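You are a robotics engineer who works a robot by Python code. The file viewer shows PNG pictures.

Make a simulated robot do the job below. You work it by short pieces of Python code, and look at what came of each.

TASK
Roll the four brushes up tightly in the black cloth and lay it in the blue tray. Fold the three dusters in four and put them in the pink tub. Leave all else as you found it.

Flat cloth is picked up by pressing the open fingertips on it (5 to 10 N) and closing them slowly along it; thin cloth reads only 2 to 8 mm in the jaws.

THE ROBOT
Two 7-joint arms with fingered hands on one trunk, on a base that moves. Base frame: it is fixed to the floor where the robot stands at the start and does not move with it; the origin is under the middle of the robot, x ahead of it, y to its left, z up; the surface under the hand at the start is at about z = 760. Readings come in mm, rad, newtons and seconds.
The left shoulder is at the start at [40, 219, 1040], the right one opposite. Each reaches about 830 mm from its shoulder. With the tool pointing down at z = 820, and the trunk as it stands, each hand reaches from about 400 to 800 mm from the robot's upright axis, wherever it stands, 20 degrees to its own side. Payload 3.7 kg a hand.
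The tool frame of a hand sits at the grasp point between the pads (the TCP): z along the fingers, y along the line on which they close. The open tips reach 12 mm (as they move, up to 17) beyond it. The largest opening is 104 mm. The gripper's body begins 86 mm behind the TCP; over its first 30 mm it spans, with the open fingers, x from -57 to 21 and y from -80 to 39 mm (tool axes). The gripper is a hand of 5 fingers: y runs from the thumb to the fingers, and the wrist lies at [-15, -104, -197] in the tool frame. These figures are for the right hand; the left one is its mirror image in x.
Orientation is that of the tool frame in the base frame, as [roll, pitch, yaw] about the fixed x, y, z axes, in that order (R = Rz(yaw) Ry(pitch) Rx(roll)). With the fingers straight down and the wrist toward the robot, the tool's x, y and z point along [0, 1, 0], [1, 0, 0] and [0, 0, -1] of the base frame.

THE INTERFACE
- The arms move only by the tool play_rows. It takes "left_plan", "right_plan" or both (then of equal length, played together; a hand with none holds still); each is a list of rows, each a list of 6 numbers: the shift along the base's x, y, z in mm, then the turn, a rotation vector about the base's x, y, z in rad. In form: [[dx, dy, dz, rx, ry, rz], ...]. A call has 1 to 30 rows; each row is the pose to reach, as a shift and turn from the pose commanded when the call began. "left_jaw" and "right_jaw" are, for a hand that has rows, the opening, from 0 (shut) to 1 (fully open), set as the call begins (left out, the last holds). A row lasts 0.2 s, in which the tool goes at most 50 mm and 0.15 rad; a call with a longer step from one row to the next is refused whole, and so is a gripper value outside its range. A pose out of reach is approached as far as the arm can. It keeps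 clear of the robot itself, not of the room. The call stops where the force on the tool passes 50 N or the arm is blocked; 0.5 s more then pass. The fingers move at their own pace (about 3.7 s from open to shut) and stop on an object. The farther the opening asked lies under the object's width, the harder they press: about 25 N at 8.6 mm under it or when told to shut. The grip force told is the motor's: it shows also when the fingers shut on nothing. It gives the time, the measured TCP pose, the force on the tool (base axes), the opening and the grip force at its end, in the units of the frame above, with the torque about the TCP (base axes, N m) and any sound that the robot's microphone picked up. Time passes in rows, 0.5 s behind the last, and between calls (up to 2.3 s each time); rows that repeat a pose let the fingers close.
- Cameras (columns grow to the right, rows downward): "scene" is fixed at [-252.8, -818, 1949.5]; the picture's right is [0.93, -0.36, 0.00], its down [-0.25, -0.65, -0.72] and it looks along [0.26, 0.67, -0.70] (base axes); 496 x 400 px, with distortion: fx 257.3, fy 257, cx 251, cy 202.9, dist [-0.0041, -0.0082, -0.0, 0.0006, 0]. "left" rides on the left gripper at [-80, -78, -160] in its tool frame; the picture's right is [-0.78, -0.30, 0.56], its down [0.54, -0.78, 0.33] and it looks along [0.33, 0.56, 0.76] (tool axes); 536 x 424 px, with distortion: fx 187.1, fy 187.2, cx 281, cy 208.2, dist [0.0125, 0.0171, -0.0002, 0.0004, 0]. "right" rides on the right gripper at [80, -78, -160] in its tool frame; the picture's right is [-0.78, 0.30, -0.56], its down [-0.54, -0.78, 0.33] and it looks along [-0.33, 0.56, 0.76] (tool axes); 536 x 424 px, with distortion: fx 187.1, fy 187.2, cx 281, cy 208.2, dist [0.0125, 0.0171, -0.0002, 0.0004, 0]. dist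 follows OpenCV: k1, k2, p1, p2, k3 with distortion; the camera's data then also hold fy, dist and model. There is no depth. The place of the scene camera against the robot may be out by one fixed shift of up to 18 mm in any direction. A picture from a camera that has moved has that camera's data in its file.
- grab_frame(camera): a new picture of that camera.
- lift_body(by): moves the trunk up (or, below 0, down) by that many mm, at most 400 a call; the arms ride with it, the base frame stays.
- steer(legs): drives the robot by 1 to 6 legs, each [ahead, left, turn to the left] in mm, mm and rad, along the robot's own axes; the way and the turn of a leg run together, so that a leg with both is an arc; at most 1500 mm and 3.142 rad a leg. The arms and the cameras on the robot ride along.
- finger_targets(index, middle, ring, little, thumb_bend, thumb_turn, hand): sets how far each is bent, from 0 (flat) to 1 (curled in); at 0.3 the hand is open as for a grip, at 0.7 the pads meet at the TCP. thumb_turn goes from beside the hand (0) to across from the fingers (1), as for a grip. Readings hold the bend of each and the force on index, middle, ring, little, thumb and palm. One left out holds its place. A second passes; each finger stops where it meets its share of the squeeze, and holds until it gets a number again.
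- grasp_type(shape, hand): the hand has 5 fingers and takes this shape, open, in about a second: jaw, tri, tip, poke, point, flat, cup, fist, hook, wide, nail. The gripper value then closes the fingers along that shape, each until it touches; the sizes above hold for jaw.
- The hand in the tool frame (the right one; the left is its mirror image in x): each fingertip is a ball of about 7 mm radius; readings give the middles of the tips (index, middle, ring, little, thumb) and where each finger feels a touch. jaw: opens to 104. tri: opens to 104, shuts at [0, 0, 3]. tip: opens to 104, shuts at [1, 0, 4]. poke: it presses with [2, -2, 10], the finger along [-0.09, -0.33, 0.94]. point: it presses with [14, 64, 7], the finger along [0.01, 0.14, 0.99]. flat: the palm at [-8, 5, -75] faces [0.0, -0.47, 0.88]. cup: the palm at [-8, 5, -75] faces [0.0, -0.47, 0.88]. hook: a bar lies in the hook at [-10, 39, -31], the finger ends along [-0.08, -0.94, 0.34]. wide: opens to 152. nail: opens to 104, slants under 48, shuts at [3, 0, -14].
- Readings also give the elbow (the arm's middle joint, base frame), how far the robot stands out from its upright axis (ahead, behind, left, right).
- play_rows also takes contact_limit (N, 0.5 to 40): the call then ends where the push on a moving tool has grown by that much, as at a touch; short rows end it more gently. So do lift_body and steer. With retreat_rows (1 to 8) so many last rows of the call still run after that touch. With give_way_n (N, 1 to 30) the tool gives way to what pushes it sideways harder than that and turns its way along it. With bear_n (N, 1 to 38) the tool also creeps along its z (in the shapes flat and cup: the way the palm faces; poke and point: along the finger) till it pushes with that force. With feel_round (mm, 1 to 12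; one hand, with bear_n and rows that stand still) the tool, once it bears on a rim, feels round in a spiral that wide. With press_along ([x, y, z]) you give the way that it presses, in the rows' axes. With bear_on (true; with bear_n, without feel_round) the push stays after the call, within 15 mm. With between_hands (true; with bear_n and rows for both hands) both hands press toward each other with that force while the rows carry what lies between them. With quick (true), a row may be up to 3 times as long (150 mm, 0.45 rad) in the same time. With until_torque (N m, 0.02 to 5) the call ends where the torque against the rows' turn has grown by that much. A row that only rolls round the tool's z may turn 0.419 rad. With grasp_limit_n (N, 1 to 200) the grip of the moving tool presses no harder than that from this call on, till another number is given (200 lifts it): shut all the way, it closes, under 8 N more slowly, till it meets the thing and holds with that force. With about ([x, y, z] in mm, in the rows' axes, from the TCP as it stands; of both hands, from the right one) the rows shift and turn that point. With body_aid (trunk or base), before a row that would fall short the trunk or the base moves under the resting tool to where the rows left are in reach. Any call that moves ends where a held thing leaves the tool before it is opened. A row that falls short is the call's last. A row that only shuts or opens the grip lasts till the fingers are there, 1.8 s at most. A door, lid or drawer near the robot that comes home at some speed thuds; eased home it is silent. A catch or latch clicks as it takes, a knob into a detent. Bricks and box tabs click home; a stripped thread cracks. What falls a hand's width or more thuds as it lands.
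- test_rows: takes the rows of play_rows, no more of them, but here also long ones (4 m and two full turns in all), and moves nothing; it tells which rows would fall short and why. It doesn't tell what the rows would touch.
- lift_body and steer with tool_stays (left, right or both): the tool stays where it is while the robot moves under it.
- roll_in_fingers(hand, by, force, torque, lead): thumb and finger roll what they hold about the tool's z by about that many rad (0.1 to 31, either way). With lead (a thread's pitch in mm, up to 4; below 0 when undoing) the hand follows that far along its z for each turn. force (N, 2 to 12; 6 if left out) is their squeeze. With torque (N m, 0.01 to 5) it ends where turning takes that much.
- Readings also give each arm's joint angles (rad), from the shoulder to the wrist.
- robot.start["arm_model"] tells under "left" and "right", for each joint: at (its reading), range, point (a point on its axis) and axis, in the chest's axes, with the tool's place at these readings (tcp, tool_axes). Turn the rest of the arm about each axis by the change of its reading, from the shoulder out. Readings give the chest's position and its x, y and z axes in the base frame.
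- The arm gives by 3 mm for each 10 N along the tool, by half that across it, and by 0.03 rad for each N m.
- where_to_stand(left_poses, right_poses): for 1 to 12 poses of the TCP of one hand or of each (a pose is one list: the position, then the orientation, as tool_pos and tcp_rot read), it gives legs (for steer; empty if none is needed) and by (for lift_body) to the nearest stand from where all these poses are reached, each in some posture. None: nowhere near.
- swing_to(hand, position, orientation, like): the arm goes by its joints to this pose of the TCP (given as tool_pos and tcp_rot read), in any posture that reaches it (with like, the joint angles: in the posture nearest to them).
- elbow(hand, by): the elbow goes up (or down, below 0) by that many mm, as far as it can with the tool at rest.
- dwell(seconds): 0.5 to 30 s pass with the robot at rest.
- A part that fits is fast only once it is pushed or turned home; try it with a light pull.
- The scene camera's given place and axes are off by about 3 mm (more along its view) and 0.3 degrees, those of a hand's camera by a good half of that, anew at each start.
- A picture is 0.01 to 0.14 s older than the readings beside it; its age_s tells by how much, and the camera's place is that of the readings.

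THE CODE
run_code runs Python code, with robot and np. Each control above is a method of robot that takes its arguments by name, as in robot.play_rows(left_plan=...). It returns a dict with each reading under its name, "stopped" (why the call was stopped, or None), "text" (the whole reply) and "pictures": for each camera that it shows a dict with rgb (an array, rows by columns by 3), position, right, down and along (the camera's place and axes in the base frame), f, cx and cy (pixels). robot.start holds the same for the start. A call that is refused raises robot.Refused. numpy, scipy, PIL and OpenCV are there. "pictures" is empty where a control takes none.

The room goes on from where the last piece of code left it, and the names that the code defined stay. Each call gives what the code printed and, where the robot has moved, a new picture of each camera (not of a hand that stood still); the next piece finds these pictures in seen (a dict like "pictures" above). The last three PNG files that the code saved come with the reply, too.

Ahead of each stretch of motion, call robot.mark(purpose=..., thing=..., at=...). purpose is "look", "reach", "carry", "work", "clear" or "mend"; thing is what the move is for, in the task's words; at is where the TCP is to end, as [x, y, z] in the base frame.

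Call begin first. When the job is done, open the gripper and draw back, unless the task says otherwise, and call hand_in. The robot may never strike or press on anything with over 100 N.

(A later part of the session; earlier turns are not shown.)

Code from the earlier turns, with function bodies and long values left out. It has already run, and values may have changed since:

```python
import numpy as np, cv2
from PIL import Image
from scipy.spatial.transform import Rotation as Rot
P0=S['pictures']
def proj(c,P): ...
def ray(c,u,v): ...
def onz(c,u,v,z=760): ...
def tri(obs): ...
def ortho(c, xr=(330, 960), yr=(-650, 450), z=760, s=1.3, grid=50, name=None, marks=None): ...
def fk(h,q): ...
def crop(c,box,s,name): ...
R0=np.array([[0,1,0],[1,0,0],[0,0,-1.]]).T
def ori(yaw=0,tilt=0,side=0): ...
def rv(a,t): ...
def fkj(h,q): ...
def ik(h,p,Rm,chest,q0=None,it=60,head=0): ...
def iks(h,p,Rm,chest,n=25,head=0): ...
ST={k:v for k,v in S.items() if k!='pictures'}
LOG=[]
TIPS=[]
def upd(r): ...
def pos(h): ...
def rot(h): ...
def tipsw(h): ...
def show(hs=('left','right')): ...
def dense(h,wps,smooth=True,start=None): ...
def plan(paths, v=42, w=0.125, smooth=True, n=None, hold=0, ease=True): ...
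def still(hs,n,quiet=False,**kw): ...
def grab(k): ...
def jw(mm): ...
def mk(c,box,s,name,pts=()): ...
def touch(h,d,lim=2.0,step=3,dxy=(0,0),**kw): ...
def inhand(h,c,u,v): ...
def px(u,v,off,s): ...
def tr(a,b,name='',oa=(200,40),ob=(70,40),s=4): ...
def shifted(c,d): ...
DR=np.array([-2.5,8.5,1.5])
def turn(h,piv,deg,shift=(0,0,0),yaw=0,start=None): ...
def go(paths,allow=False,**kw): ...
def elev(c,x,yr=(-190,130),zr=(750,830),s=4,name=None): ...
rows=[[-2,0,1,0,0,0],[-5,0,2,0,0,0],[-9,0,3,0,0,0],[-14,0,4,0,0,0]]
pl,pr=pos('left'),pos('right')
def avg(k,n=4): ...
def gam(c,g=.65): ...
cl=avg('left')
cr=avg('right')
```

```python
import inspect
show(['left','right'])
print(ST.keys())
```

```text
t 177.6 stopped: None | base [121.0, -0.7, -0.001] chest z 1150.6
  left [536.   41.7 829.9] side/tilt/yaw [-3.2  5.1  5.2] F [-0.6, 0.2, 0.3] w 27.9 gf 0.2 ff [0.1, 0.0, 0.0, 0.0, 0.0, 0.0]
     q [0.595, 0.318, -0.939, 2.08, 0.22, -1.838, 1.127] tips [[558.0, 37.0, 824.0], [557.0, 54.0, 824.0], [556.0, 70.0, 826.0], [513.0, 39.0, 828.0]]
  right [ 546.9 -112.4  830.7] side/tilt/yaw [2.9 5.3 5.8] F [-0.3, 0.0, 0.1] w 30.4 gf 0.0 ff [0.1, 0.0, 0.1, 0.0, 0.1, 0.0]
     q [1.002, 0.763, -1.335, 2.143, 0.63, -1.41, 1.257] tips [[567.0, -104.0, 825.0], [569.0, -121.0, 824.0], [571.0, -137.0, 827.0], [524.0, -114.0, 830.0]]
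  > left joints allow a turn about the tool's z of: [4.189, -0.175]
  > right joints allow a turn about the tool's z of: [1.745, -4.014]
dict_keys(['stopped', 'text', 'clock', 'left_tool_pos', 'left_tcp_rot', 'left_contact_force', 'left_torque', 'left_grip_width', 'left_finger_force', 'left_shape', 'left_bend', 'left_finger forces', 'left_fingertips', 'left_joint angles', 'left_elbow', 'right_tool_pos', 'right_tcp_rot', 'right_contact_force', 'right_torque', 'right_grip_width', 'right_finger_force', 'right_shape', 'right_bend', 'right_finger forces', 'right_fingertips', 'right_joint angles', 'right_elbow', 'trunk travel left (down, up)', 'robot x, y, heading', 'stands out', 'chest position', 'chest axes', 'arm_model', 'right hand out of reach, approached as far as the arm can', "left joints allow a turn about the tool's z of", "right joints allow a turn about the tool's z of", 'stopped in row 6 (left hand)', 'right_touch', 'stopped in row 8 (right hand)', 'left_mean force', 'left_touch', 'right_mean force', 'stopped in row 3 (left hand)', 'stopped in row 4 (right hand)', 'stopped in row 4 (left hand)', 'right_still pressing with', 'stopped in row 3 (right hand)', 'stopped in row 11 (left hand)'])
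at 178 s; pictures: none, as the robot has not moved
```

```python
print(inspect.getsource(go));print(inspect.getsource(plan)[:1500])
S=avg('scene');L=avg('left');Rr=avg('right')
ortho(gam(S),xr=(400,1080),yr=(-520,460),z=760,s=1.2,name='a.png')
Image.fromarray(np.hstack([gam(L)['rgb'],gam(Rr)['rgb']])).resize((1608,636),Image.BICUBIC).save('b.png')
Image.fromarray(gam(S)['rgb']).resize((1240,1000),Image.BICUBIC).save('c.png')
```

```text
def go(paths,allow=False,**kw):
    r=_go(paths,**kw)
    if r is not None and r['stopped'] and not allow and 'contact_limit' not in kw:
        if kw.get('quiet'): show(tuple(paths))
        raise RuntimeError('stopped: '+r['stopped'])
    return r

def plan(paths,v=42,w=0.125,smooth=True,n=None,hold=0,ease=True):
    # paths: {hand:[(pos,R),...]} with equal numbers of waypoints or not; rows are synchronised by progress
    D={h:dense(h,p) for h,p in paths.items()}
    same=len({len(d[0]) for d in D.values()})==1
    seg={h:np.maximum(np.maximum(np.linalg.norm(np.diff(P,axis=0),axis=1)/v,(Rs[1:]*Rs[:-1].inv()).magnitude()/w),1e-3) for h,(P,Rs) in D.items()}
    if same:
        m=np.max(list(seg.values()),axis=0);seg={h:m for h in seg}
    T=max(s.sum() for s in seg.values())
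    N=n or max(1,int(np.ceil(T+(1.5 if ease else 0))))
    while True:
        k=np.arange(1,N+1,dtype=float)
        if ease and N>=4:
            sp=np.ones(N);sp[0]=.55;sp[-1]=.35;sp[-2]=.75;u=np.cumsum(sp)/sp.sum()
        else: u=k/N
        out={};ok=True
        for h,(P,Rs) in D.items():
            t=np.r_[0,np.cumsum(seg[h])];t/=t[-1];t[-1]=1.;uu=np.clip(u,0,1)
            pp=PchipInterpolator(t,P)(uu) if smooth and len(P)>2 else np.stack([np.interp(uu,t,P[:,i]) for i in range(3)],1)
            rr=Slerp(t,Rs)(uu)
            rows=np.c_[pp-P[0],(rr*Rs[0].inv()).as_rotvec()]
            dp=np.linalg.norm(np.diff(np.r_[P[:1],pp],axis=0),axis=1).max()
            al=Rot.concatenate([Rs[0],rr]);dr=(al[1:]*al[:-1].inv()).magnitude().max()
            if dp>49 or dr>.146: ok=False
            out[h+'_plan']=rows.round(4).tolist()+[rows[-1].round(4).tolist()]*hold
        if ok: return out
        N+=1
at 178 s; pictures: a.png, b.png, c.png
```

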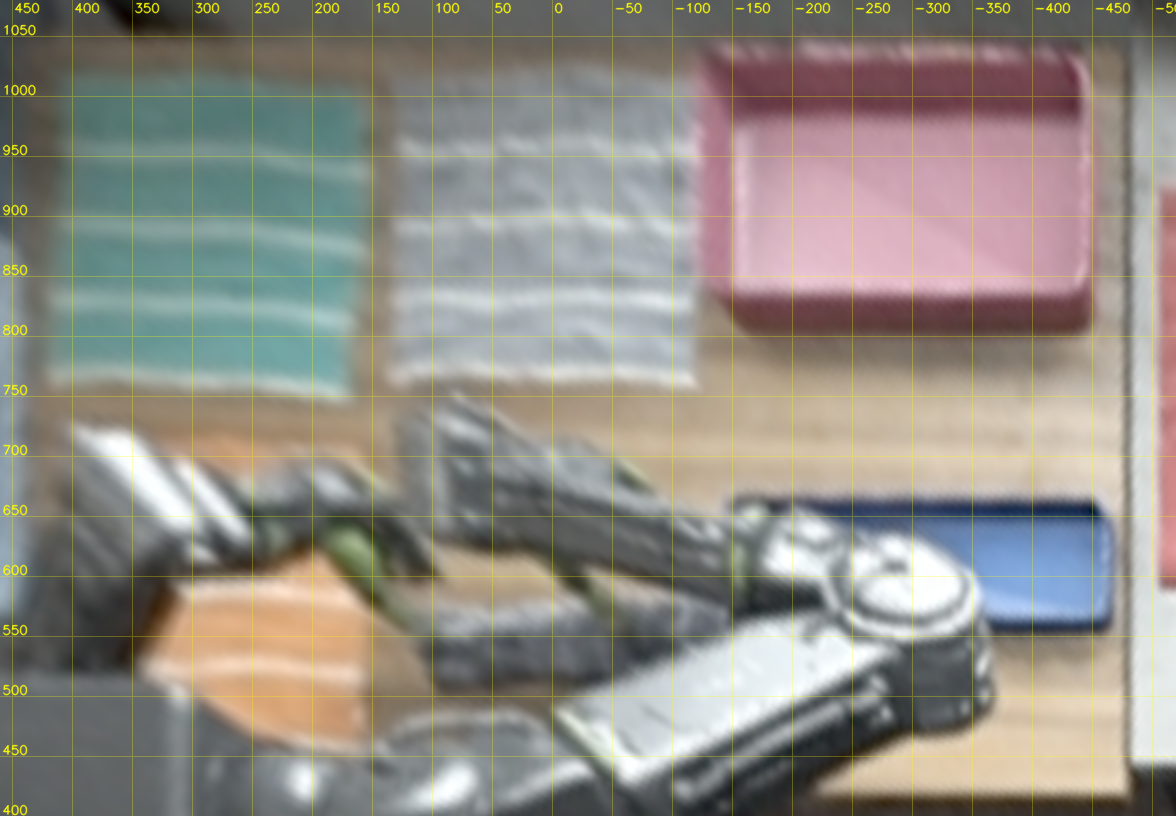

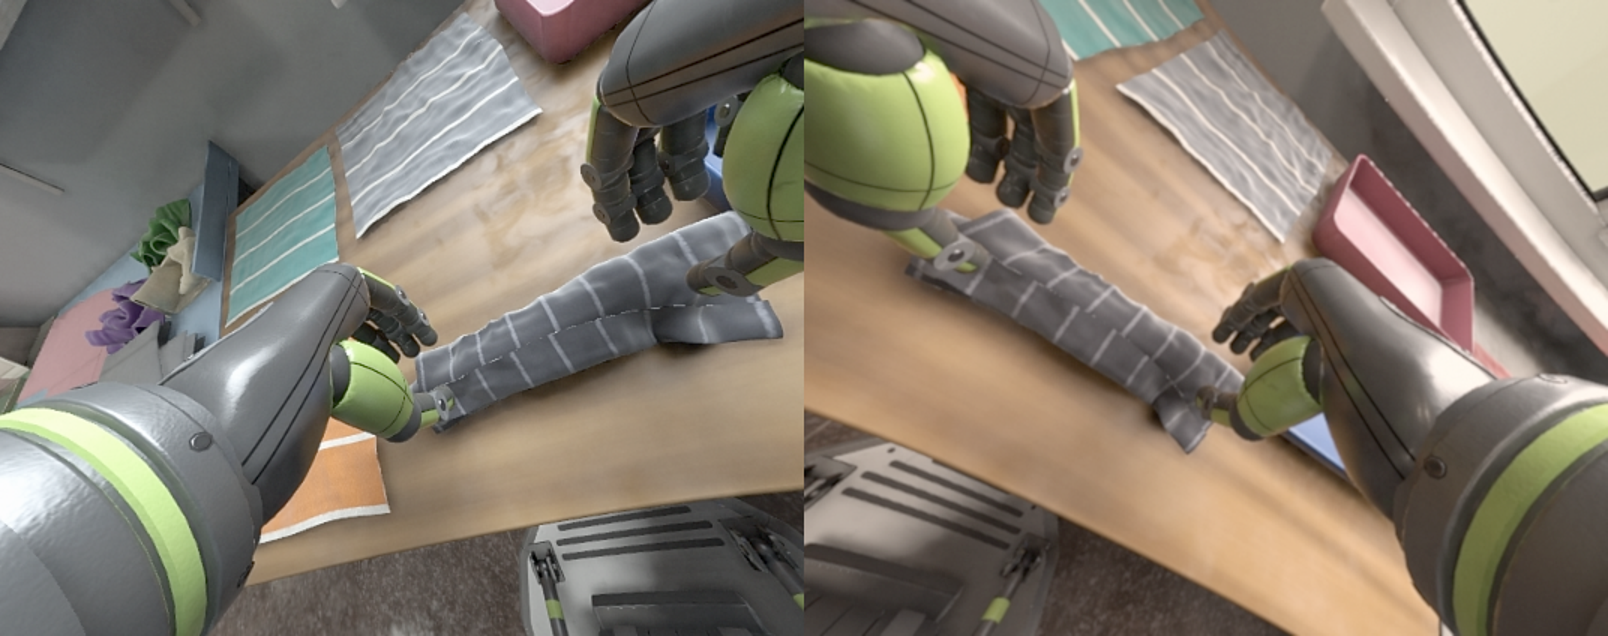

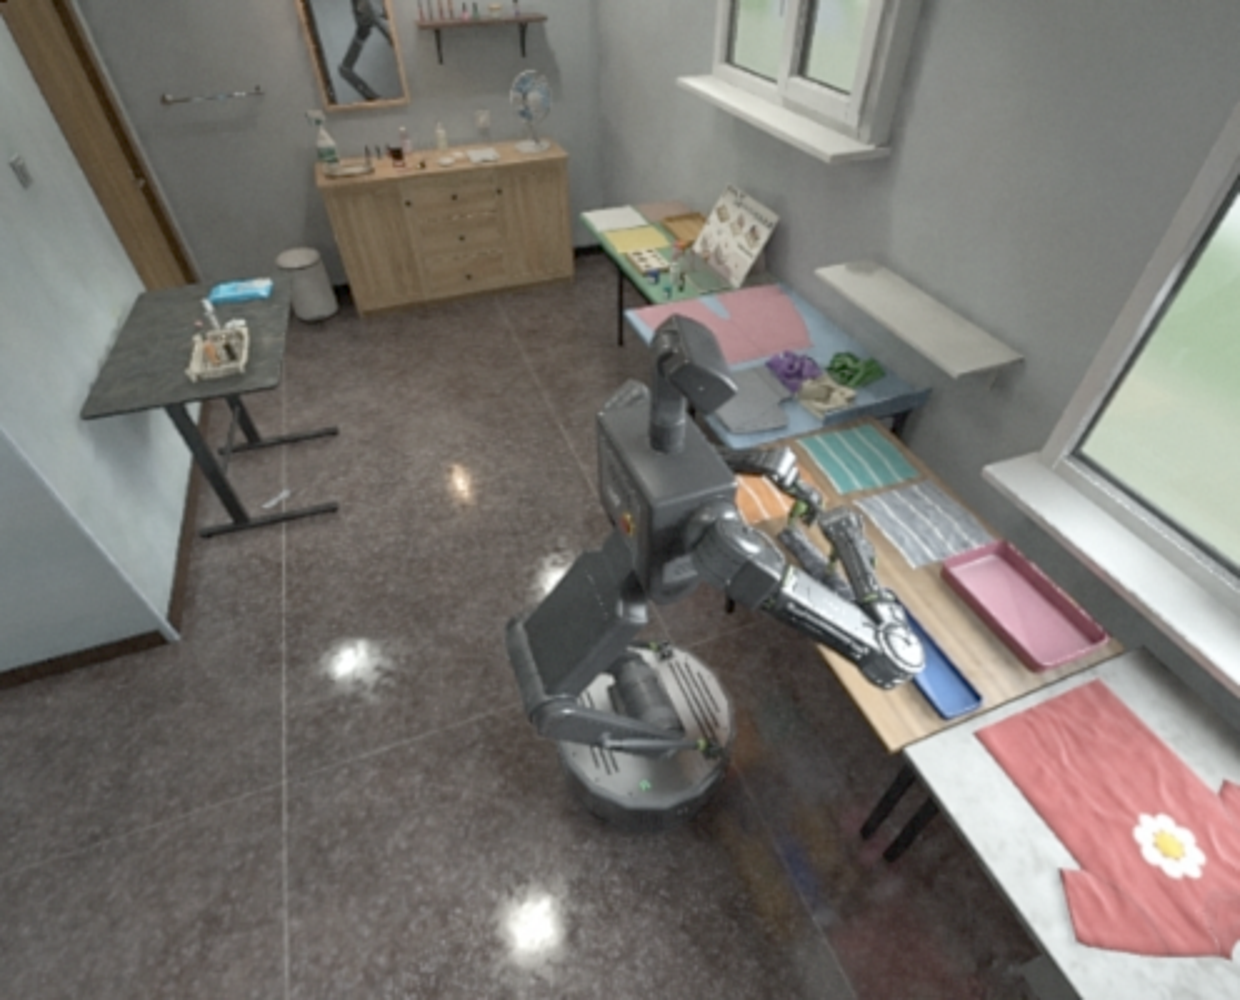

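```python
a=ortho(gam(L),xr=(460,610),yr=(-200,130),z=785,s=4,grid=20)
b=ortho(gam(shifted(Rr,DR)),xr=(460,610),yr=(-200,130),z=785,s=4,grid=20)
Image.fromarray(np.vstack([a,b])).save('a.png')
mk(gam(L,.55),(250,110,536,320),5,'b.png')
mk(gam(Rr,.55),(50,110,336,320),5,'c.png')
```

```text
at 178 s; pictures: a.png, b.png, c.png
```

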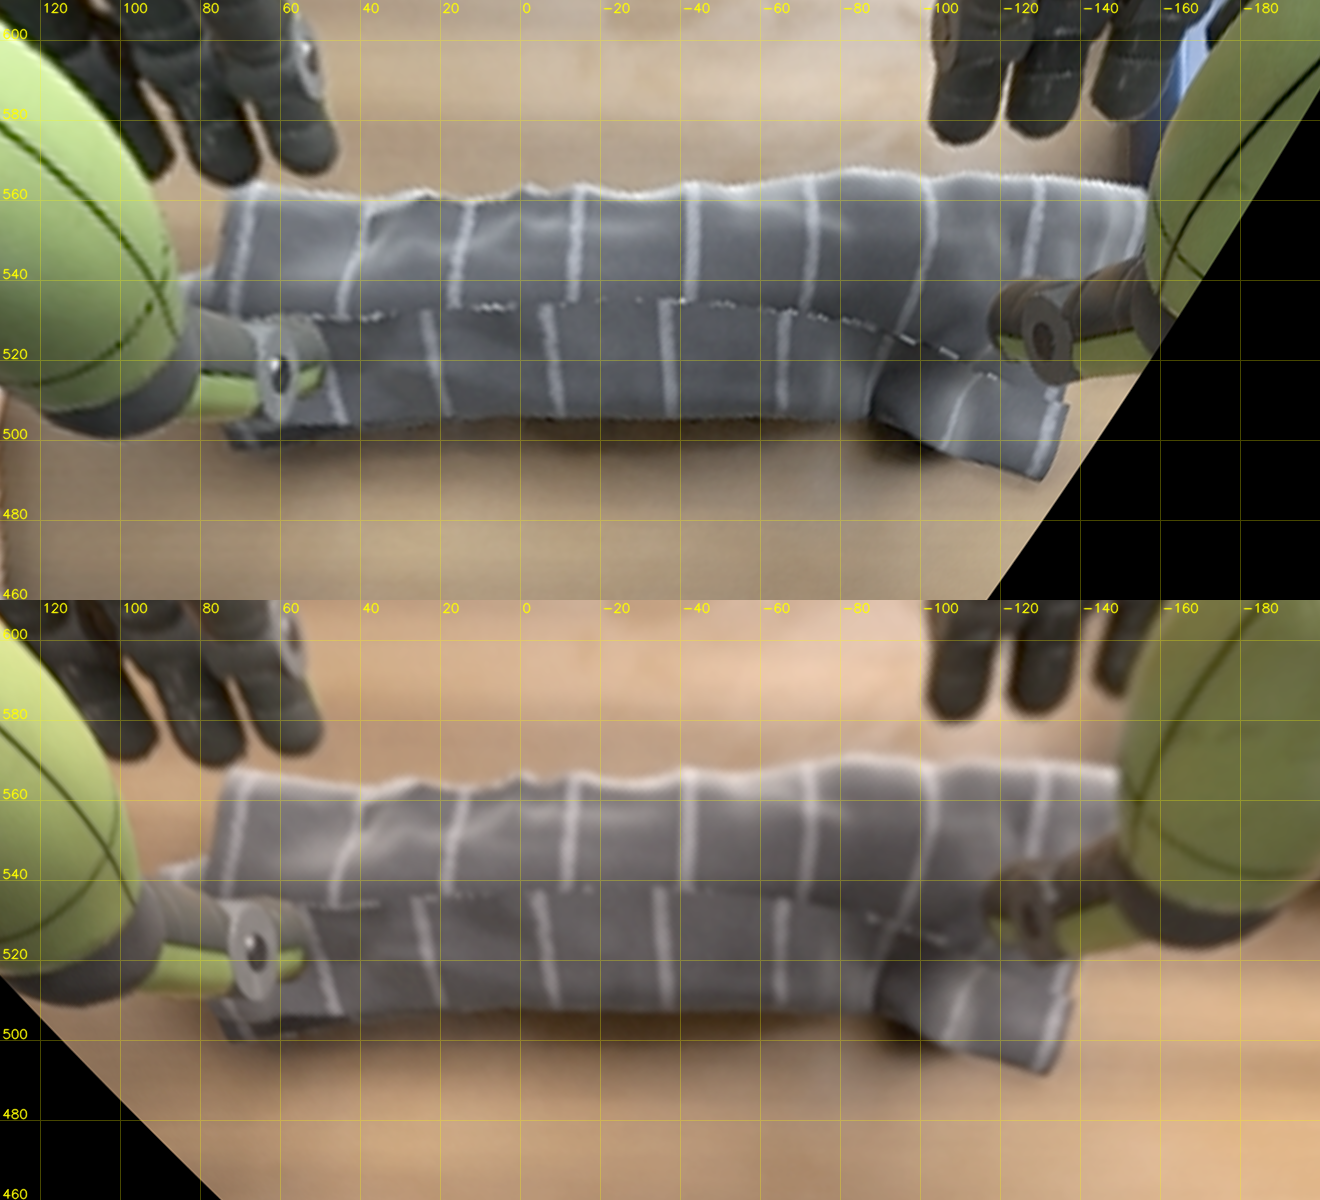

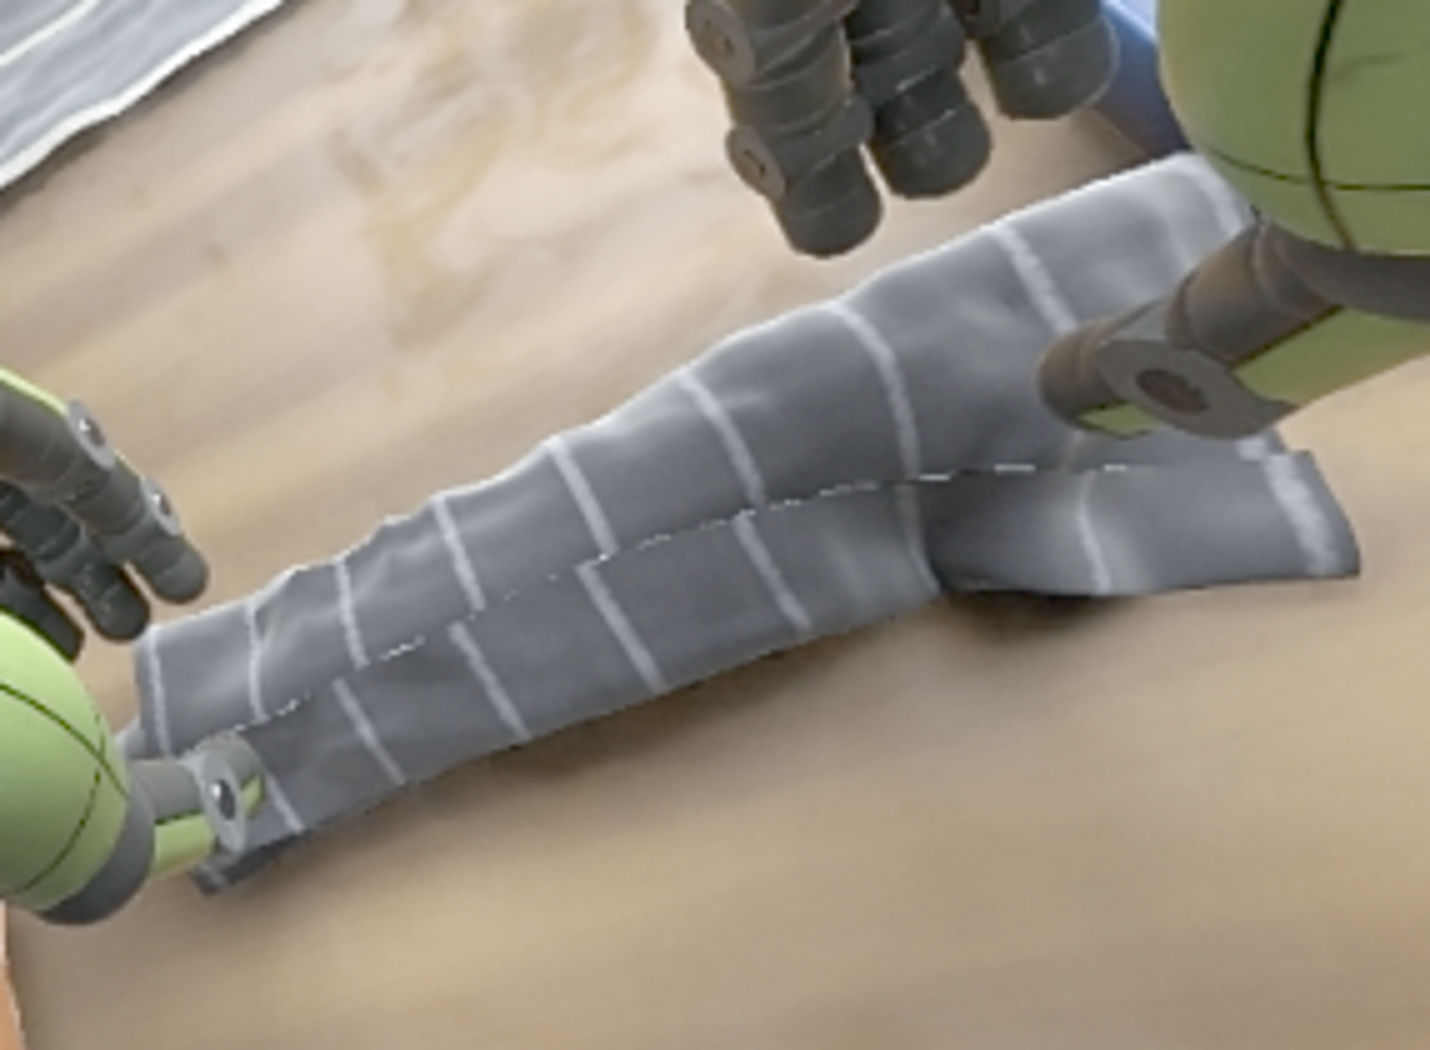

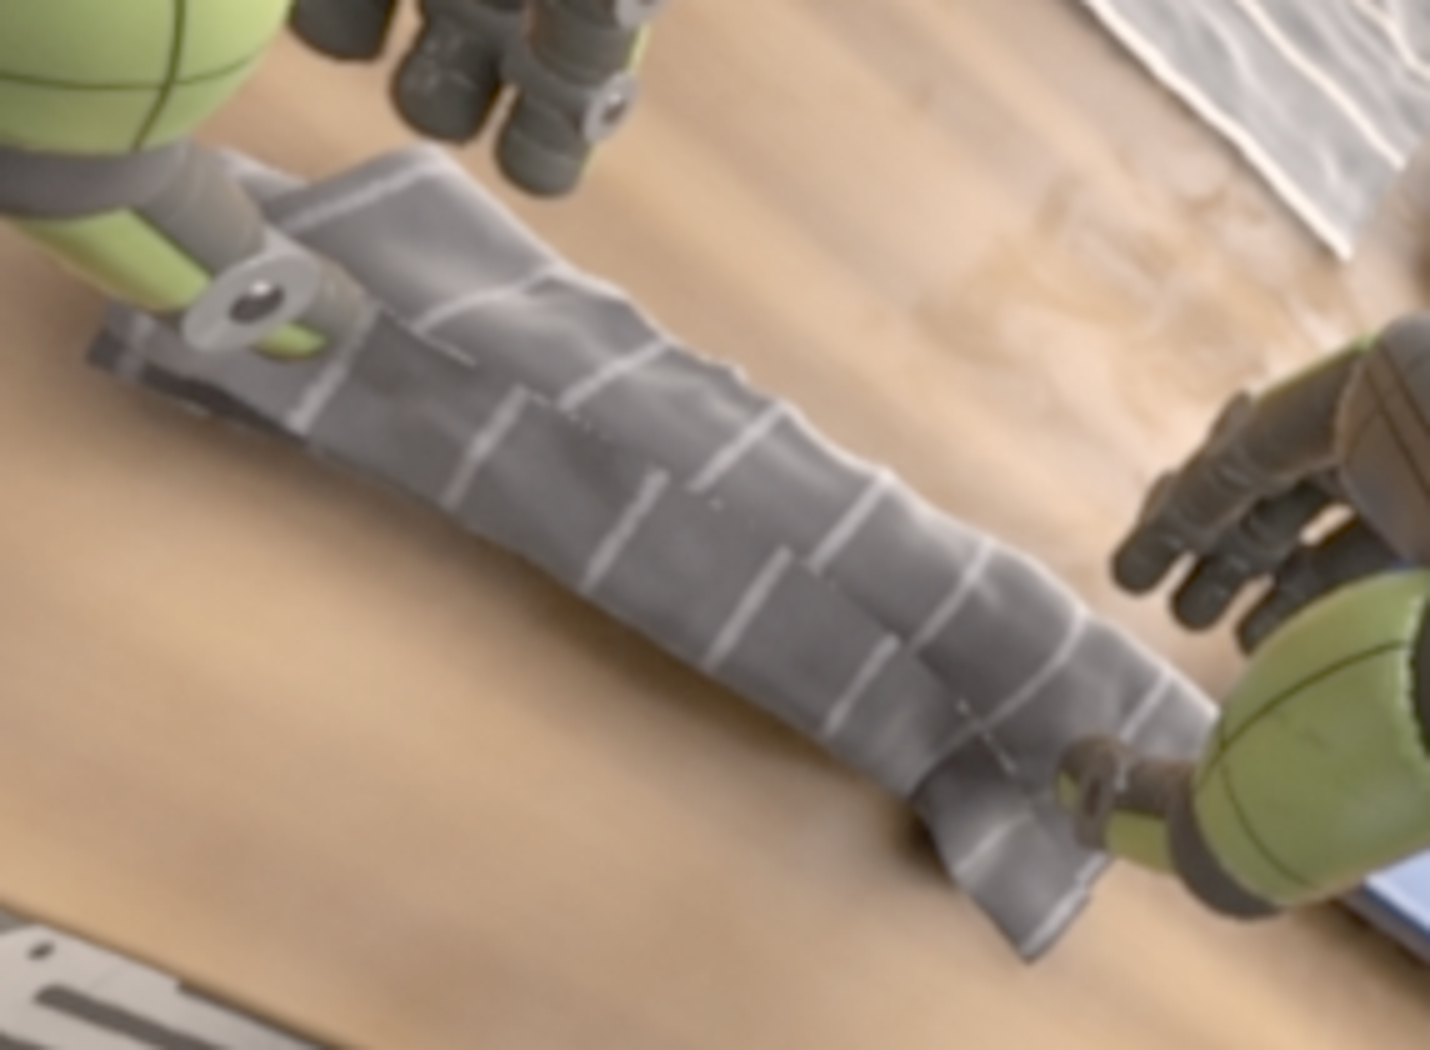

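```python
for e in LOG[-16:]:
    s='%.1f '%e['clock']
    for h in ('left','right'):
        if h+'_tool_pos' in e:
            Rm=Rot.from_euler('xyz',e[h+'_tcp_rot']).as_matrix()
            s+=' | %s %s %s w %.1f'%(h[0],np.round(e[h+'_tool_pos']),Rot.from_matrix(Rm@R0.T).as_euler('xyz',degrees=True).round(0),e[h+'_grip_width'])
    print(s)
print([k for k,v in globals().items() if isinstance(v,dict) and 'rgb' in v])
L=avg('left',10);Rr=avg('right',10)
def zoom(c,box,s,g=.6):
    im=c['rgb'][box[1]:box[3],box[0]:box[2]].astype(float);im=(im-im.min())/(np.percentile(im,98)-im.min());im=(255*np.clip(im,0,1)**g).astype(np.uint8)
    return cv2.resize(im,None,fx=s,fy=s,interpolation=cv2.INTER_LANCZOS4)
Image.fromarray(zoom(L,(420,180,536,245),11)).save('a.png')
Image.fromarray(zoom(Rr,(60,130,160,215),11)).save('b.png')
ortho(gam(P0['scene']),xr=(400,1080),yr=(-520,460),z=760,s=1.2,name='c.png')
```

```text
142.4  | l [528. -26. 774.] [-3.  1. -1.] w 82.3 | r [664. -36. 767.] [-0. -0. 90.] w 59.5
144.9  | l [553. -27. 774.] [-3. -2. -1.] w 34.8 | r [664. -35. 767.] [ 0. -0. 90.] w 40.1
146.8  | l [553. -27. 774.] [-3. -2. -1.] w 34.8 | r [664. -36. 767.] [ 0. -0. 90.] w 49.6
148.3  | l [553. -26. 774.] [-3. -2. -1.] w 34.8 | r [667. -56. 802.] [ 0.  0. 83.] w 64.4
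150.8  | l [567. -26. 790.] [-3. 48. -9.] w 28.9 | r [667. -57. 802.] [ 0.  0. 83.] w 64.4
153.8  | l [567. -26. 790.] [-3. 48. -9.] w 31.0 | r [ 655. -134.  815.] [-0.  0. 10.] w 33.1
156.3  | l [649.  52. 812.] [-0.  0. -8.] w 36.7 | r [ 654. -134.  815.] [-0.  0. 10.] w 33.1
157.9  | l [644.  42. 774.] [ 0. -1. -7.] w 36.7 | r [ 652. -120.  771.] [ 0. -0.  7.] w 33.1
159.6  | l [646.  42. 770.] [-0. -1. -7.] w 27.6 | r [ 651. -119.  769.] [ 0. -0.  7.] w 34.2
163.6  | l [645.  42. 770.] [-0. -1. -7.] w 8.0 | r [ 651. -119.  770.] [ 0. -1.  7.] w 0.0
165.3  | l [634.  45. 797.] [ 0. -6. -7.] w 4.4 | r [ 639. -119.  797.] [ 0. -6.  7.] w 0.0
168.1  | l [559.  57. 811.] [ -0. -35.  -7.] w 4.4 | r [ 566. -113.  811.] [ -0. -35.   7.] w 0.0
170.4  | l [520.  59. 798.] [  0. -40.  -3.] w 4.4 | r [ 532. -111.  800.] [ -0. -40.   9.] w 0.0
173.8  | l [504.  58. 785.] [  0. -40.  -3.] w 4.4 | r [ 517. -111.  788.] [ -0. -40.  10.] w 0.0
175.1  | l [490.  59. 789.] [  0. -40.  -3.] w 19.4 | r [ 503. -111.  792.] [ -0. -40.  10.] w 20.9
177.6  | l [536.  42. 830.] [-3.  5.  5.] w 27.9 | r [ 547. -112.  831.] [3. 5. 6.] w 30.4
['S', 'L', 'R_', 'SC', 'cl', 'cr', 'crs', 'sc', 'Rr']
at 178 s; pictures: a.png, b.png, c.png
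```

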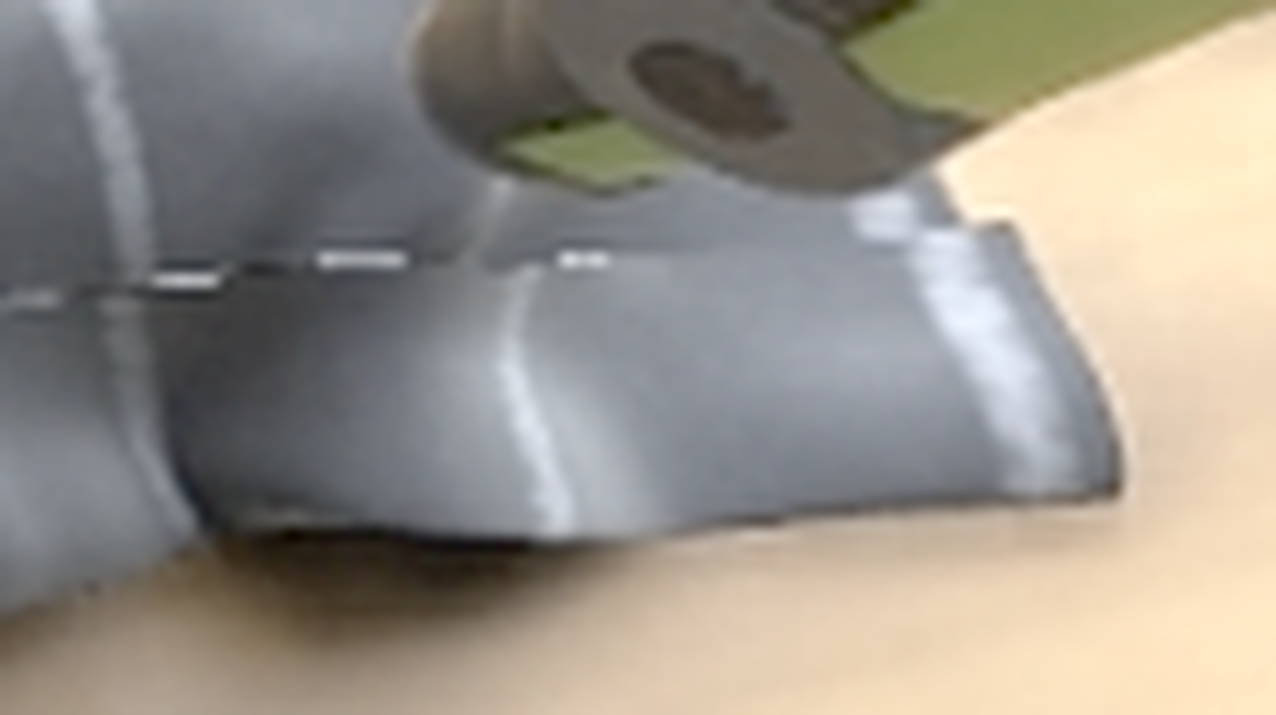

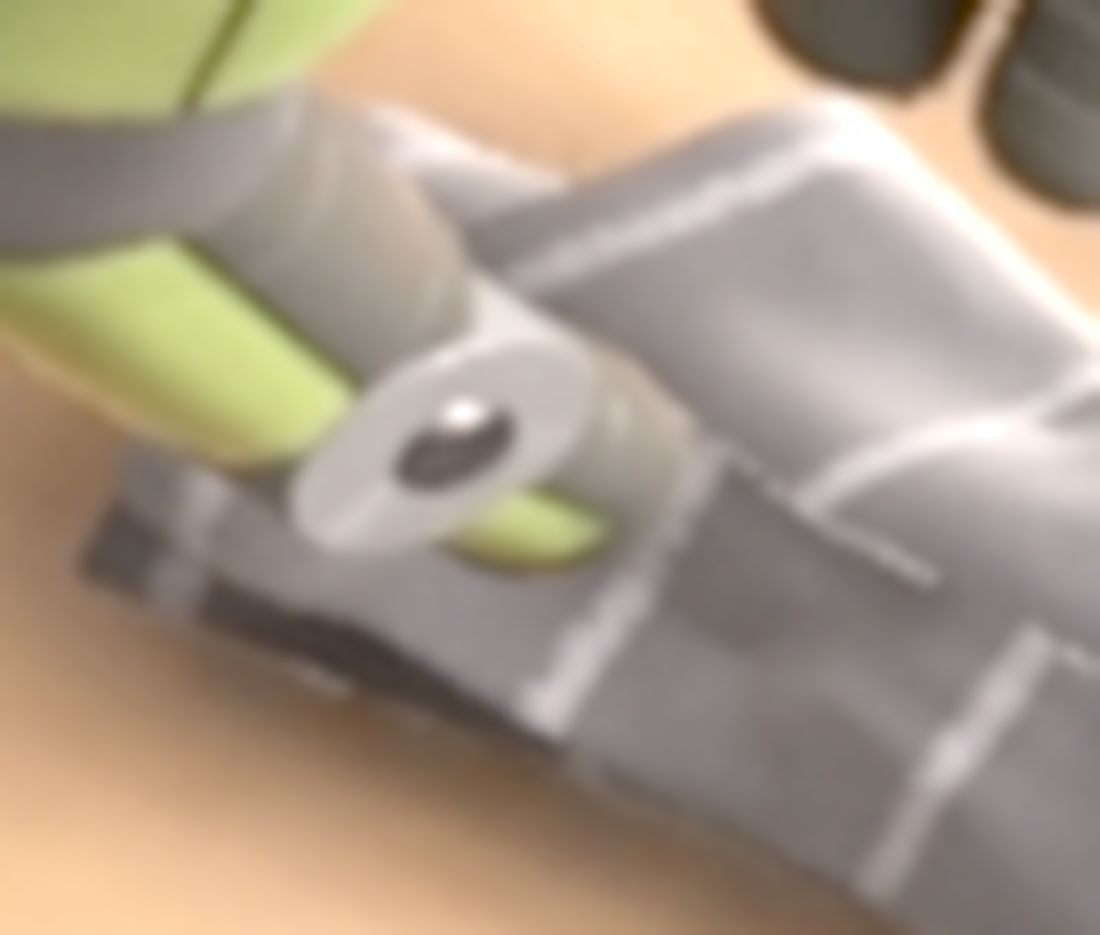

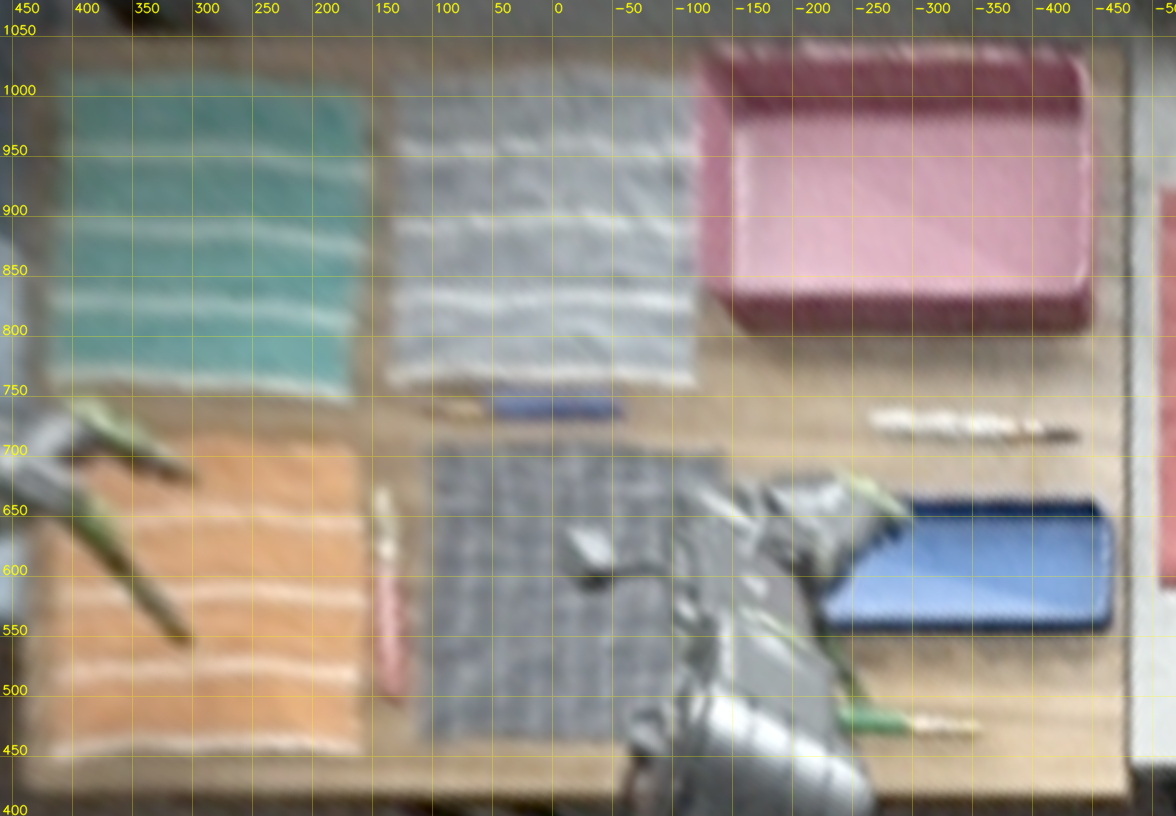

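```python
def tipsat(h,w):
    D=[(t[2],np.array(t[4],float)) for t in TIPS if t[0]==h and t[1]=='jaw' and t[2] is not None]
    W=np.array([d[0] for d in D]);A=np.array([d[1] for d in D])
    k=np.argsort(abs(W-w))[:6];return W[k],np.median(A[k],0)
for h in ('left','right'):
    for w in (104,84,68,50,35): 
        W,A=tipsat(h,w);print(h,w,W.round(0),A.round(1).tolist())
print(DR)
```

```text
left 104 [104. 104.  99.  97.  85.  83.] [[-6.2, 56.8, 2.7], [10.7, 57.2, 4.0], [27.6, 54.0, 0.1], [43.0, 52.3, -16.3], [-0.0, -59.0, 1.9]]
left 84 [85. 83. 82. 82. 82. 82.] [[-5.4, 47.3, 3.9], [10.4, 48.2, 4.3], [27.5, 47.8, 0.2], [43.2, 48.3, -15.2], [0.5, -47.7, 3.3]]
left 68 [73. 73. 82. 82. 82. 82.] [[-5.5, 47.3, 3.9], [10.4, 48.2, 4.3], [27.5, 47.8, 0.2], [43.2, 48.3, -15.2], [0.5, -47.7, 3.3]]
left 50 [43. 42. 40. 37. 37. 35.] [[-5.8, 26.1, 4.2], [11.0, 26.0, 3.8], [28.0, 25.2, 0.0], [42.7, 27.6, -12.2], [-0.5, -28.8, 2.7]]
left 35 [35. 35. 35. 34. 33. 33.] [[-5.5, 23.8, 3.6], [10.6, 23.5, 3.8], [27.4, 22.4, 0.2], [43.0, 22.9, -12.3], [-0.6, -26.4, 3.4]]
right 104 [104. 104.  92.  84.  72.  72.] [[5.9, 52.4, 3.3], [-11.4, 51.4, 3.8], [-28.2, 50.0, 0.8], [-43.0, 47.0, -14.7], [0.0, -54.1, 2.1]]
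right 84 [84. 92. 72. 72. 64. 64.] [[5.4, 43.6, 3.9], [-10.8, 42.6, 3.6], [-28.0, 43.2, 0.8], [-43.0, 44.8, -13.5], [0.2, -43.2, 2.7]]
right 68 [64. 64. 72. 72. 60. 60.] [[5.4, 39.8, 3.6], [-10.6, 39.1, 3.8], [-27.6, 40.2, 0.4], [-43.0, 42.3, -12.2], [0.0, -39.8, 2.8]]
right 50 [50. 56. 59. 59. 59. 59.] [[5.4, 37.4, 3.4], [-10.6, 36.8, 4.0], [-26.5, 37.4, 0.2], [-43.0, 39.9, -11.7], [0.0, -38.3, 3.2]]
right 35 [35. 35. 36. 36. 34. 34.] [[6.2, 24.4, 4.1], [-10.3, 24.0, 3.6], [-27.6, 25.3, -0.2], [-43.1, 27.0, -12.1], [-0.4, -24.7, 3.1]]
[-2.5  8.5  1.5]
at 178 s; pictures: none, as the robot has not moved
```

```python
def bythumb(T,Rm,w): return np.array(T,float)-Rm@np.array([0,-(w/2+7),3.])
RL=ori(-7,-3,0);RR=ori(7,-3,0)
pl=bythumb((526,32,810),RL,82);pr=bythumb(np.array((524.5,-80,810))-DR,RR,82)
robot.mark(purpose='reach',thing='the black cloth',at=pl.round().tolist())
go({'left':[(pl,RL)],'right':[(pr,RR)]},n=9,left_jaw=jw(82),right_jaw=jw(82))
L2=avg('left');R2=avg('right')
Image.fromarray(np.hstack([gam(L2)['rgb'],gam(R2)['rgb']])).resize((1608,636),Image.BICUBIC).save('b.png')
a=ortho(gam(L2),xr=(460,610),yr=(-200,130),z=792,s=4,grid=20)
b=ortho(gam(shifted(R2,DR)),xr=(460,610),yr=(-200,130),z=792,s=4,grid=20)
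Image.fromarray(np.vstack([a,b])).save('a.png')
```

```text
t 180.0 stopped: None | base [121.0, -0.7, -0.001] chest z 1150.6
  left [573.   26.1 815.3] side/tilt/yaw [ 0.4 -3.1 -7. ] F [-0.3, 0.4, 0.2] w 83.8 gf 0.0 ff [0.1, 0.0, 0.1, 0.1, 0.0, 0.0]
     q [0.635, 0.346, -1.028, 1.986, 0.157, -1.588, 0.974] tips [[619.0, 14.0, 814.0], [623.0, 31.0, 814.0], [625.0, 48.0, 818.0], [525.0, 32.0, 809.0]]
  right [574.3 -83.1 812.6] side/tilt/yaw [ 0.  -2.9  7.1] F [-0.2, 0.2, 0.3] w 81.3 gf 0.0 ff [0.1, 0.0, 0.0, 0.0, 0.1, 0.0]
     q [0.965, 0.648, -1.396, 2.063, 0.391, -1.393, 1.285] tips [[622.0, -70.0, 811.0], [622.0, -88.0, 811.0], [626.0, -105.0, 815.0], [526.0, -89.0, 807.0]]
  > left joints allow a turn about the tool's z of: [4.014, -0.698]
  > right joints allow a turn about the tool's z of: [0.698, -4.014]
at 180 s; pictures: scene, right, left, b.png, a.png
```

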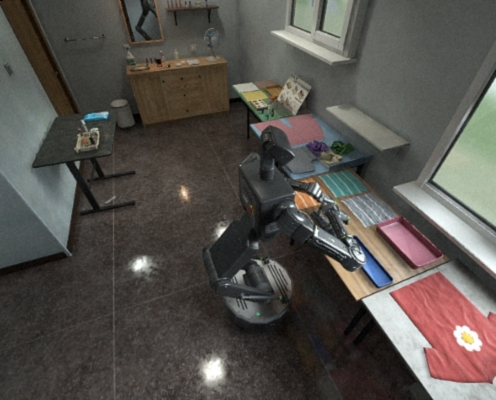

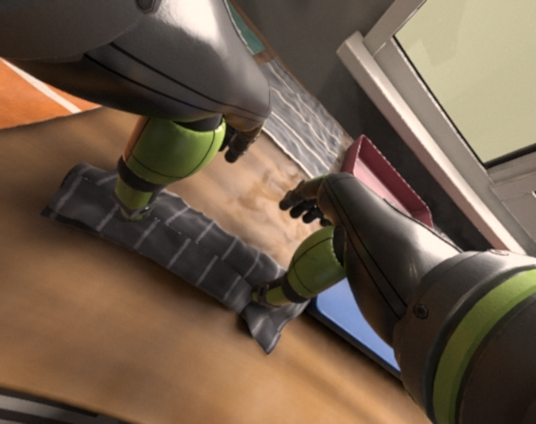

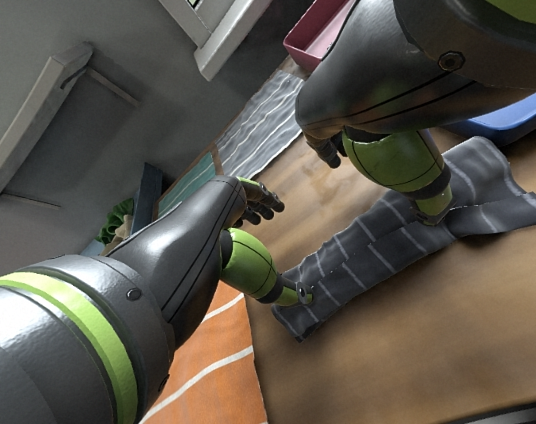

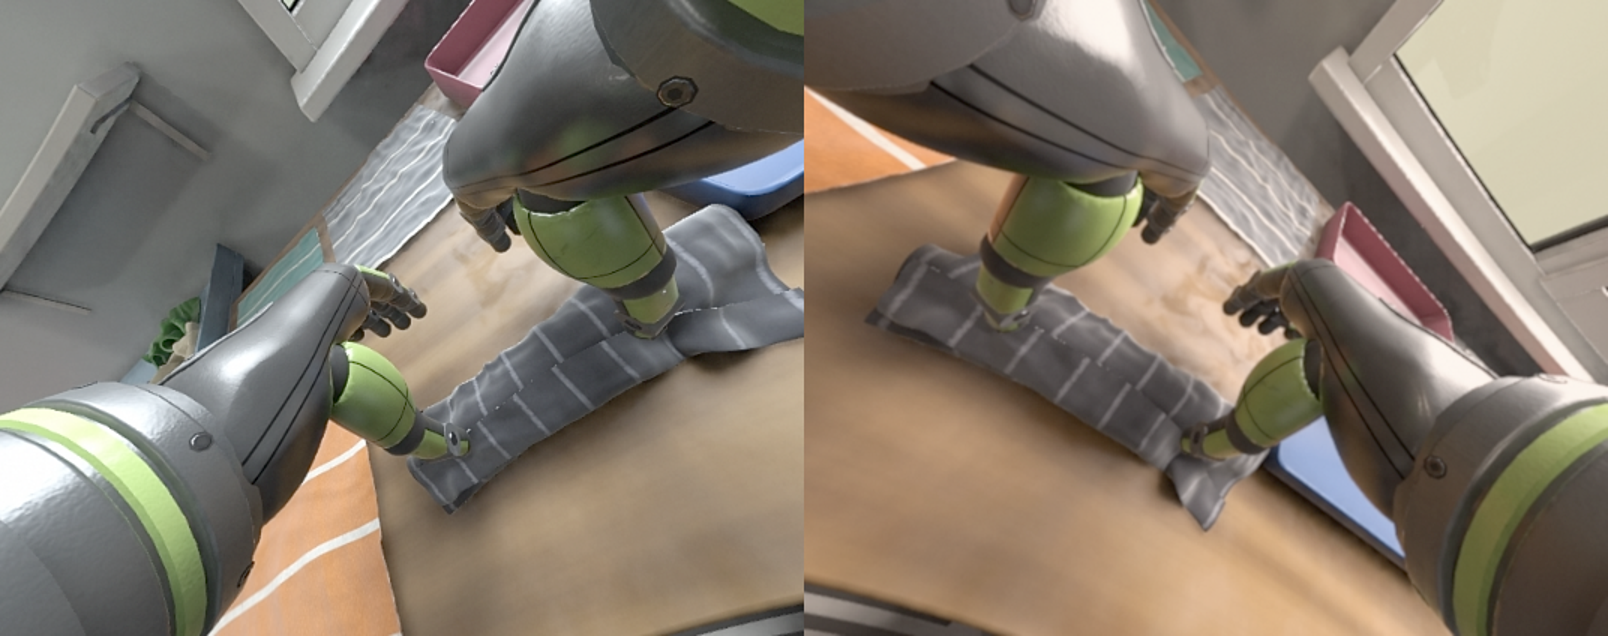

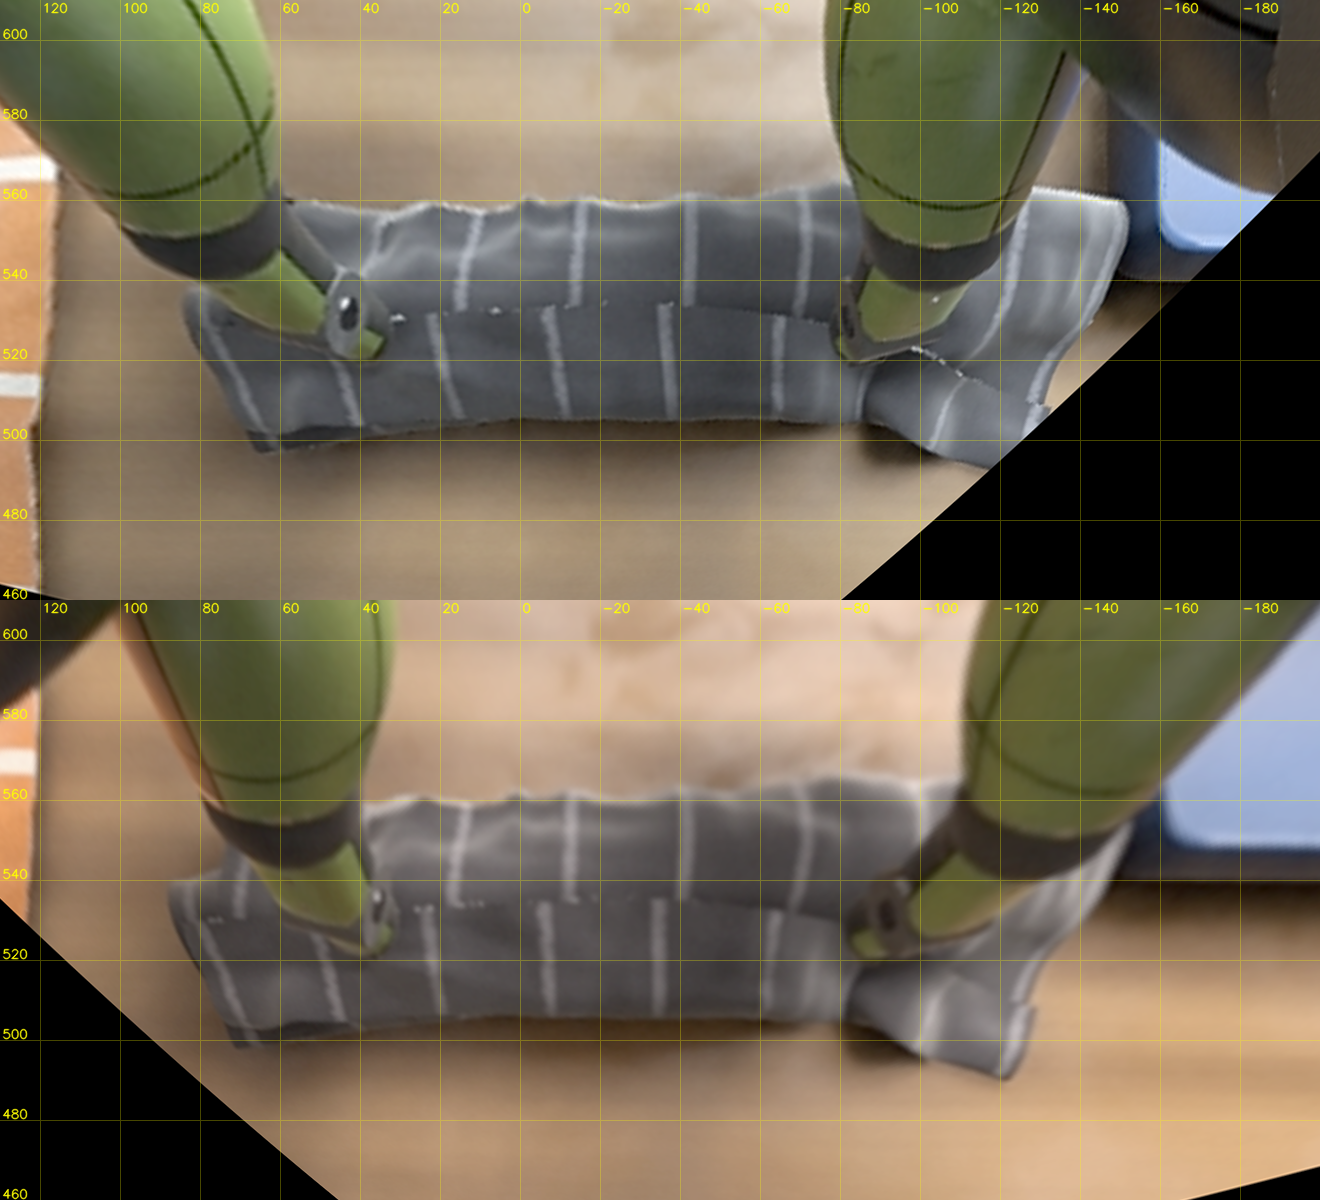

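```python
print(L['position'],L2['position'],Rr['position'],R2['position'])
def sweep(c1,c2,pt,zs=np.arange(760,812,1.),r=7):
    # pt=(x,y,z) seen in c1; find depth by NCC along the ray of c1
    o=np.array(c1['position']);d=np.array(pt,float)-o;best=[]
    for z in zs:
        p=o+d*(z-o[2])/d[2]
        A=ortho(c1,(p[0]-r,p[0]+r+.01),(p[1]-r,p[1]+r+.01),z,3,0).mean(2);B=ortho(c2,(p[0]-r,p[0]+r+.01),(p[1]-r,p[1]+r+.01),z,3,0).mean(2)
        A=A-A.mean();B=B-B.mean();best.append((A*B).sum()/np.sqrt((A*A).sum()*(B*B).sum()))
    k=int(np.argmax(best));return (o+d*(zs[k]-o[2])/d[2]).round(1),round(best[k],2)
for pt in [(535,-39,785),(533,-10,785),(532,21,785),(533,-67,785),(520,-37,785),(519,-9,785),(518,21,785),(507,-38,785),(505,-10,785),(505,19,785),(548,-43,785),(548,-14,785),(548,15,785),(506,-108,785)]:
    print(pt,sweep(L,L2,pt),sweep(shifted(Rr,DR),shifted(R2,DR),np.array(pt)+[2.5,2,0]))
```

```text
[ 480.2  -34.5 1000.1] [477.9 -43.2 970.3] [ 477.5  -48.  1001.5] [479.5 -15.  969.2]
(535, -39, 785) (array([531.4, -38.7, 799. ]), np.float64(0.88)) (array([536.4, -37. , 789. ]), np.float64(0.97))
(533, -10, 785) (array([529.8, -11.5, 798. ]), np.float64(0.93)) (array([533.8,  -8.9, 791. ]), np.float64(0.94))
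(532, 21, 785) (array([529.8,  18.7, 794. ]), np.float64(0.94)) (array([533.4,  21.9, 789. ]), np.float64(0.91))
(533, -67, 785) (array([529.3, -64.7, 800. ]), np.float64(0.88)) (array([534.9, -64.8, 787. ]), np.float64(0.9))
(520, -37, 785) (array([518.9, -36.9, 791. ]), np.float64(0.99)) (array([522.7, -35. , 784. ]), np.float64(0.98))
(519, -9, 785) (array([518.1,  -9.6, 790. ]), np.float64(0.97)) (array([521.3,  -7.1, 786. ]), np.float64(0.95))
(518, 21, 785) (array([517.5,  20.2, 788. ]), np.float64(0.96)) (array([520.3,  22.7, 786. ]), np.float64(0.96))
(507, -38, 785) (array([506.3, -37.9, 791. ]), np.float64(0.94)) (array([510.3, -35.9, 780. ]), np.float64(0.96))
(505, -10, 785) (array([504.4, -10.6, 790. ]), np.float64(0.88)) (array([508.4,  -7.1, 779. ]), np.float64(0.97))
(505, 19, 785) (array([505.3,  19.7, 782. ]), np.float64(0.91)) (array([508.5,  22.9, 778. ]), np.float64(0.93))
(548, -43, 785) (array([543.3, -42.4, 800. ]), np.float64(0.98)) (array([548.8, -41. , 790. ]), np.float64(0.99))
(548, -14, 785) (array([545.2, -14.9, 794. ]), np.float64(0.97)) (array([549.8, -12.3, 787. ]), np.float64(0.97))
(548, 15, 785) (array([545.5,  13.2, 793. ]), np.float64(0.97)) (array([549.8,  16.5, 787. ]), np.float64(0.98))
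(506, -108, 785) (array([502.9, -99.1, 811. ]), np.float64(0.86)) (array([ 510.8, -110.6,  770. ]), np.float64(0.99))
at 180 s; pictures: none, as the robot has not moved
```

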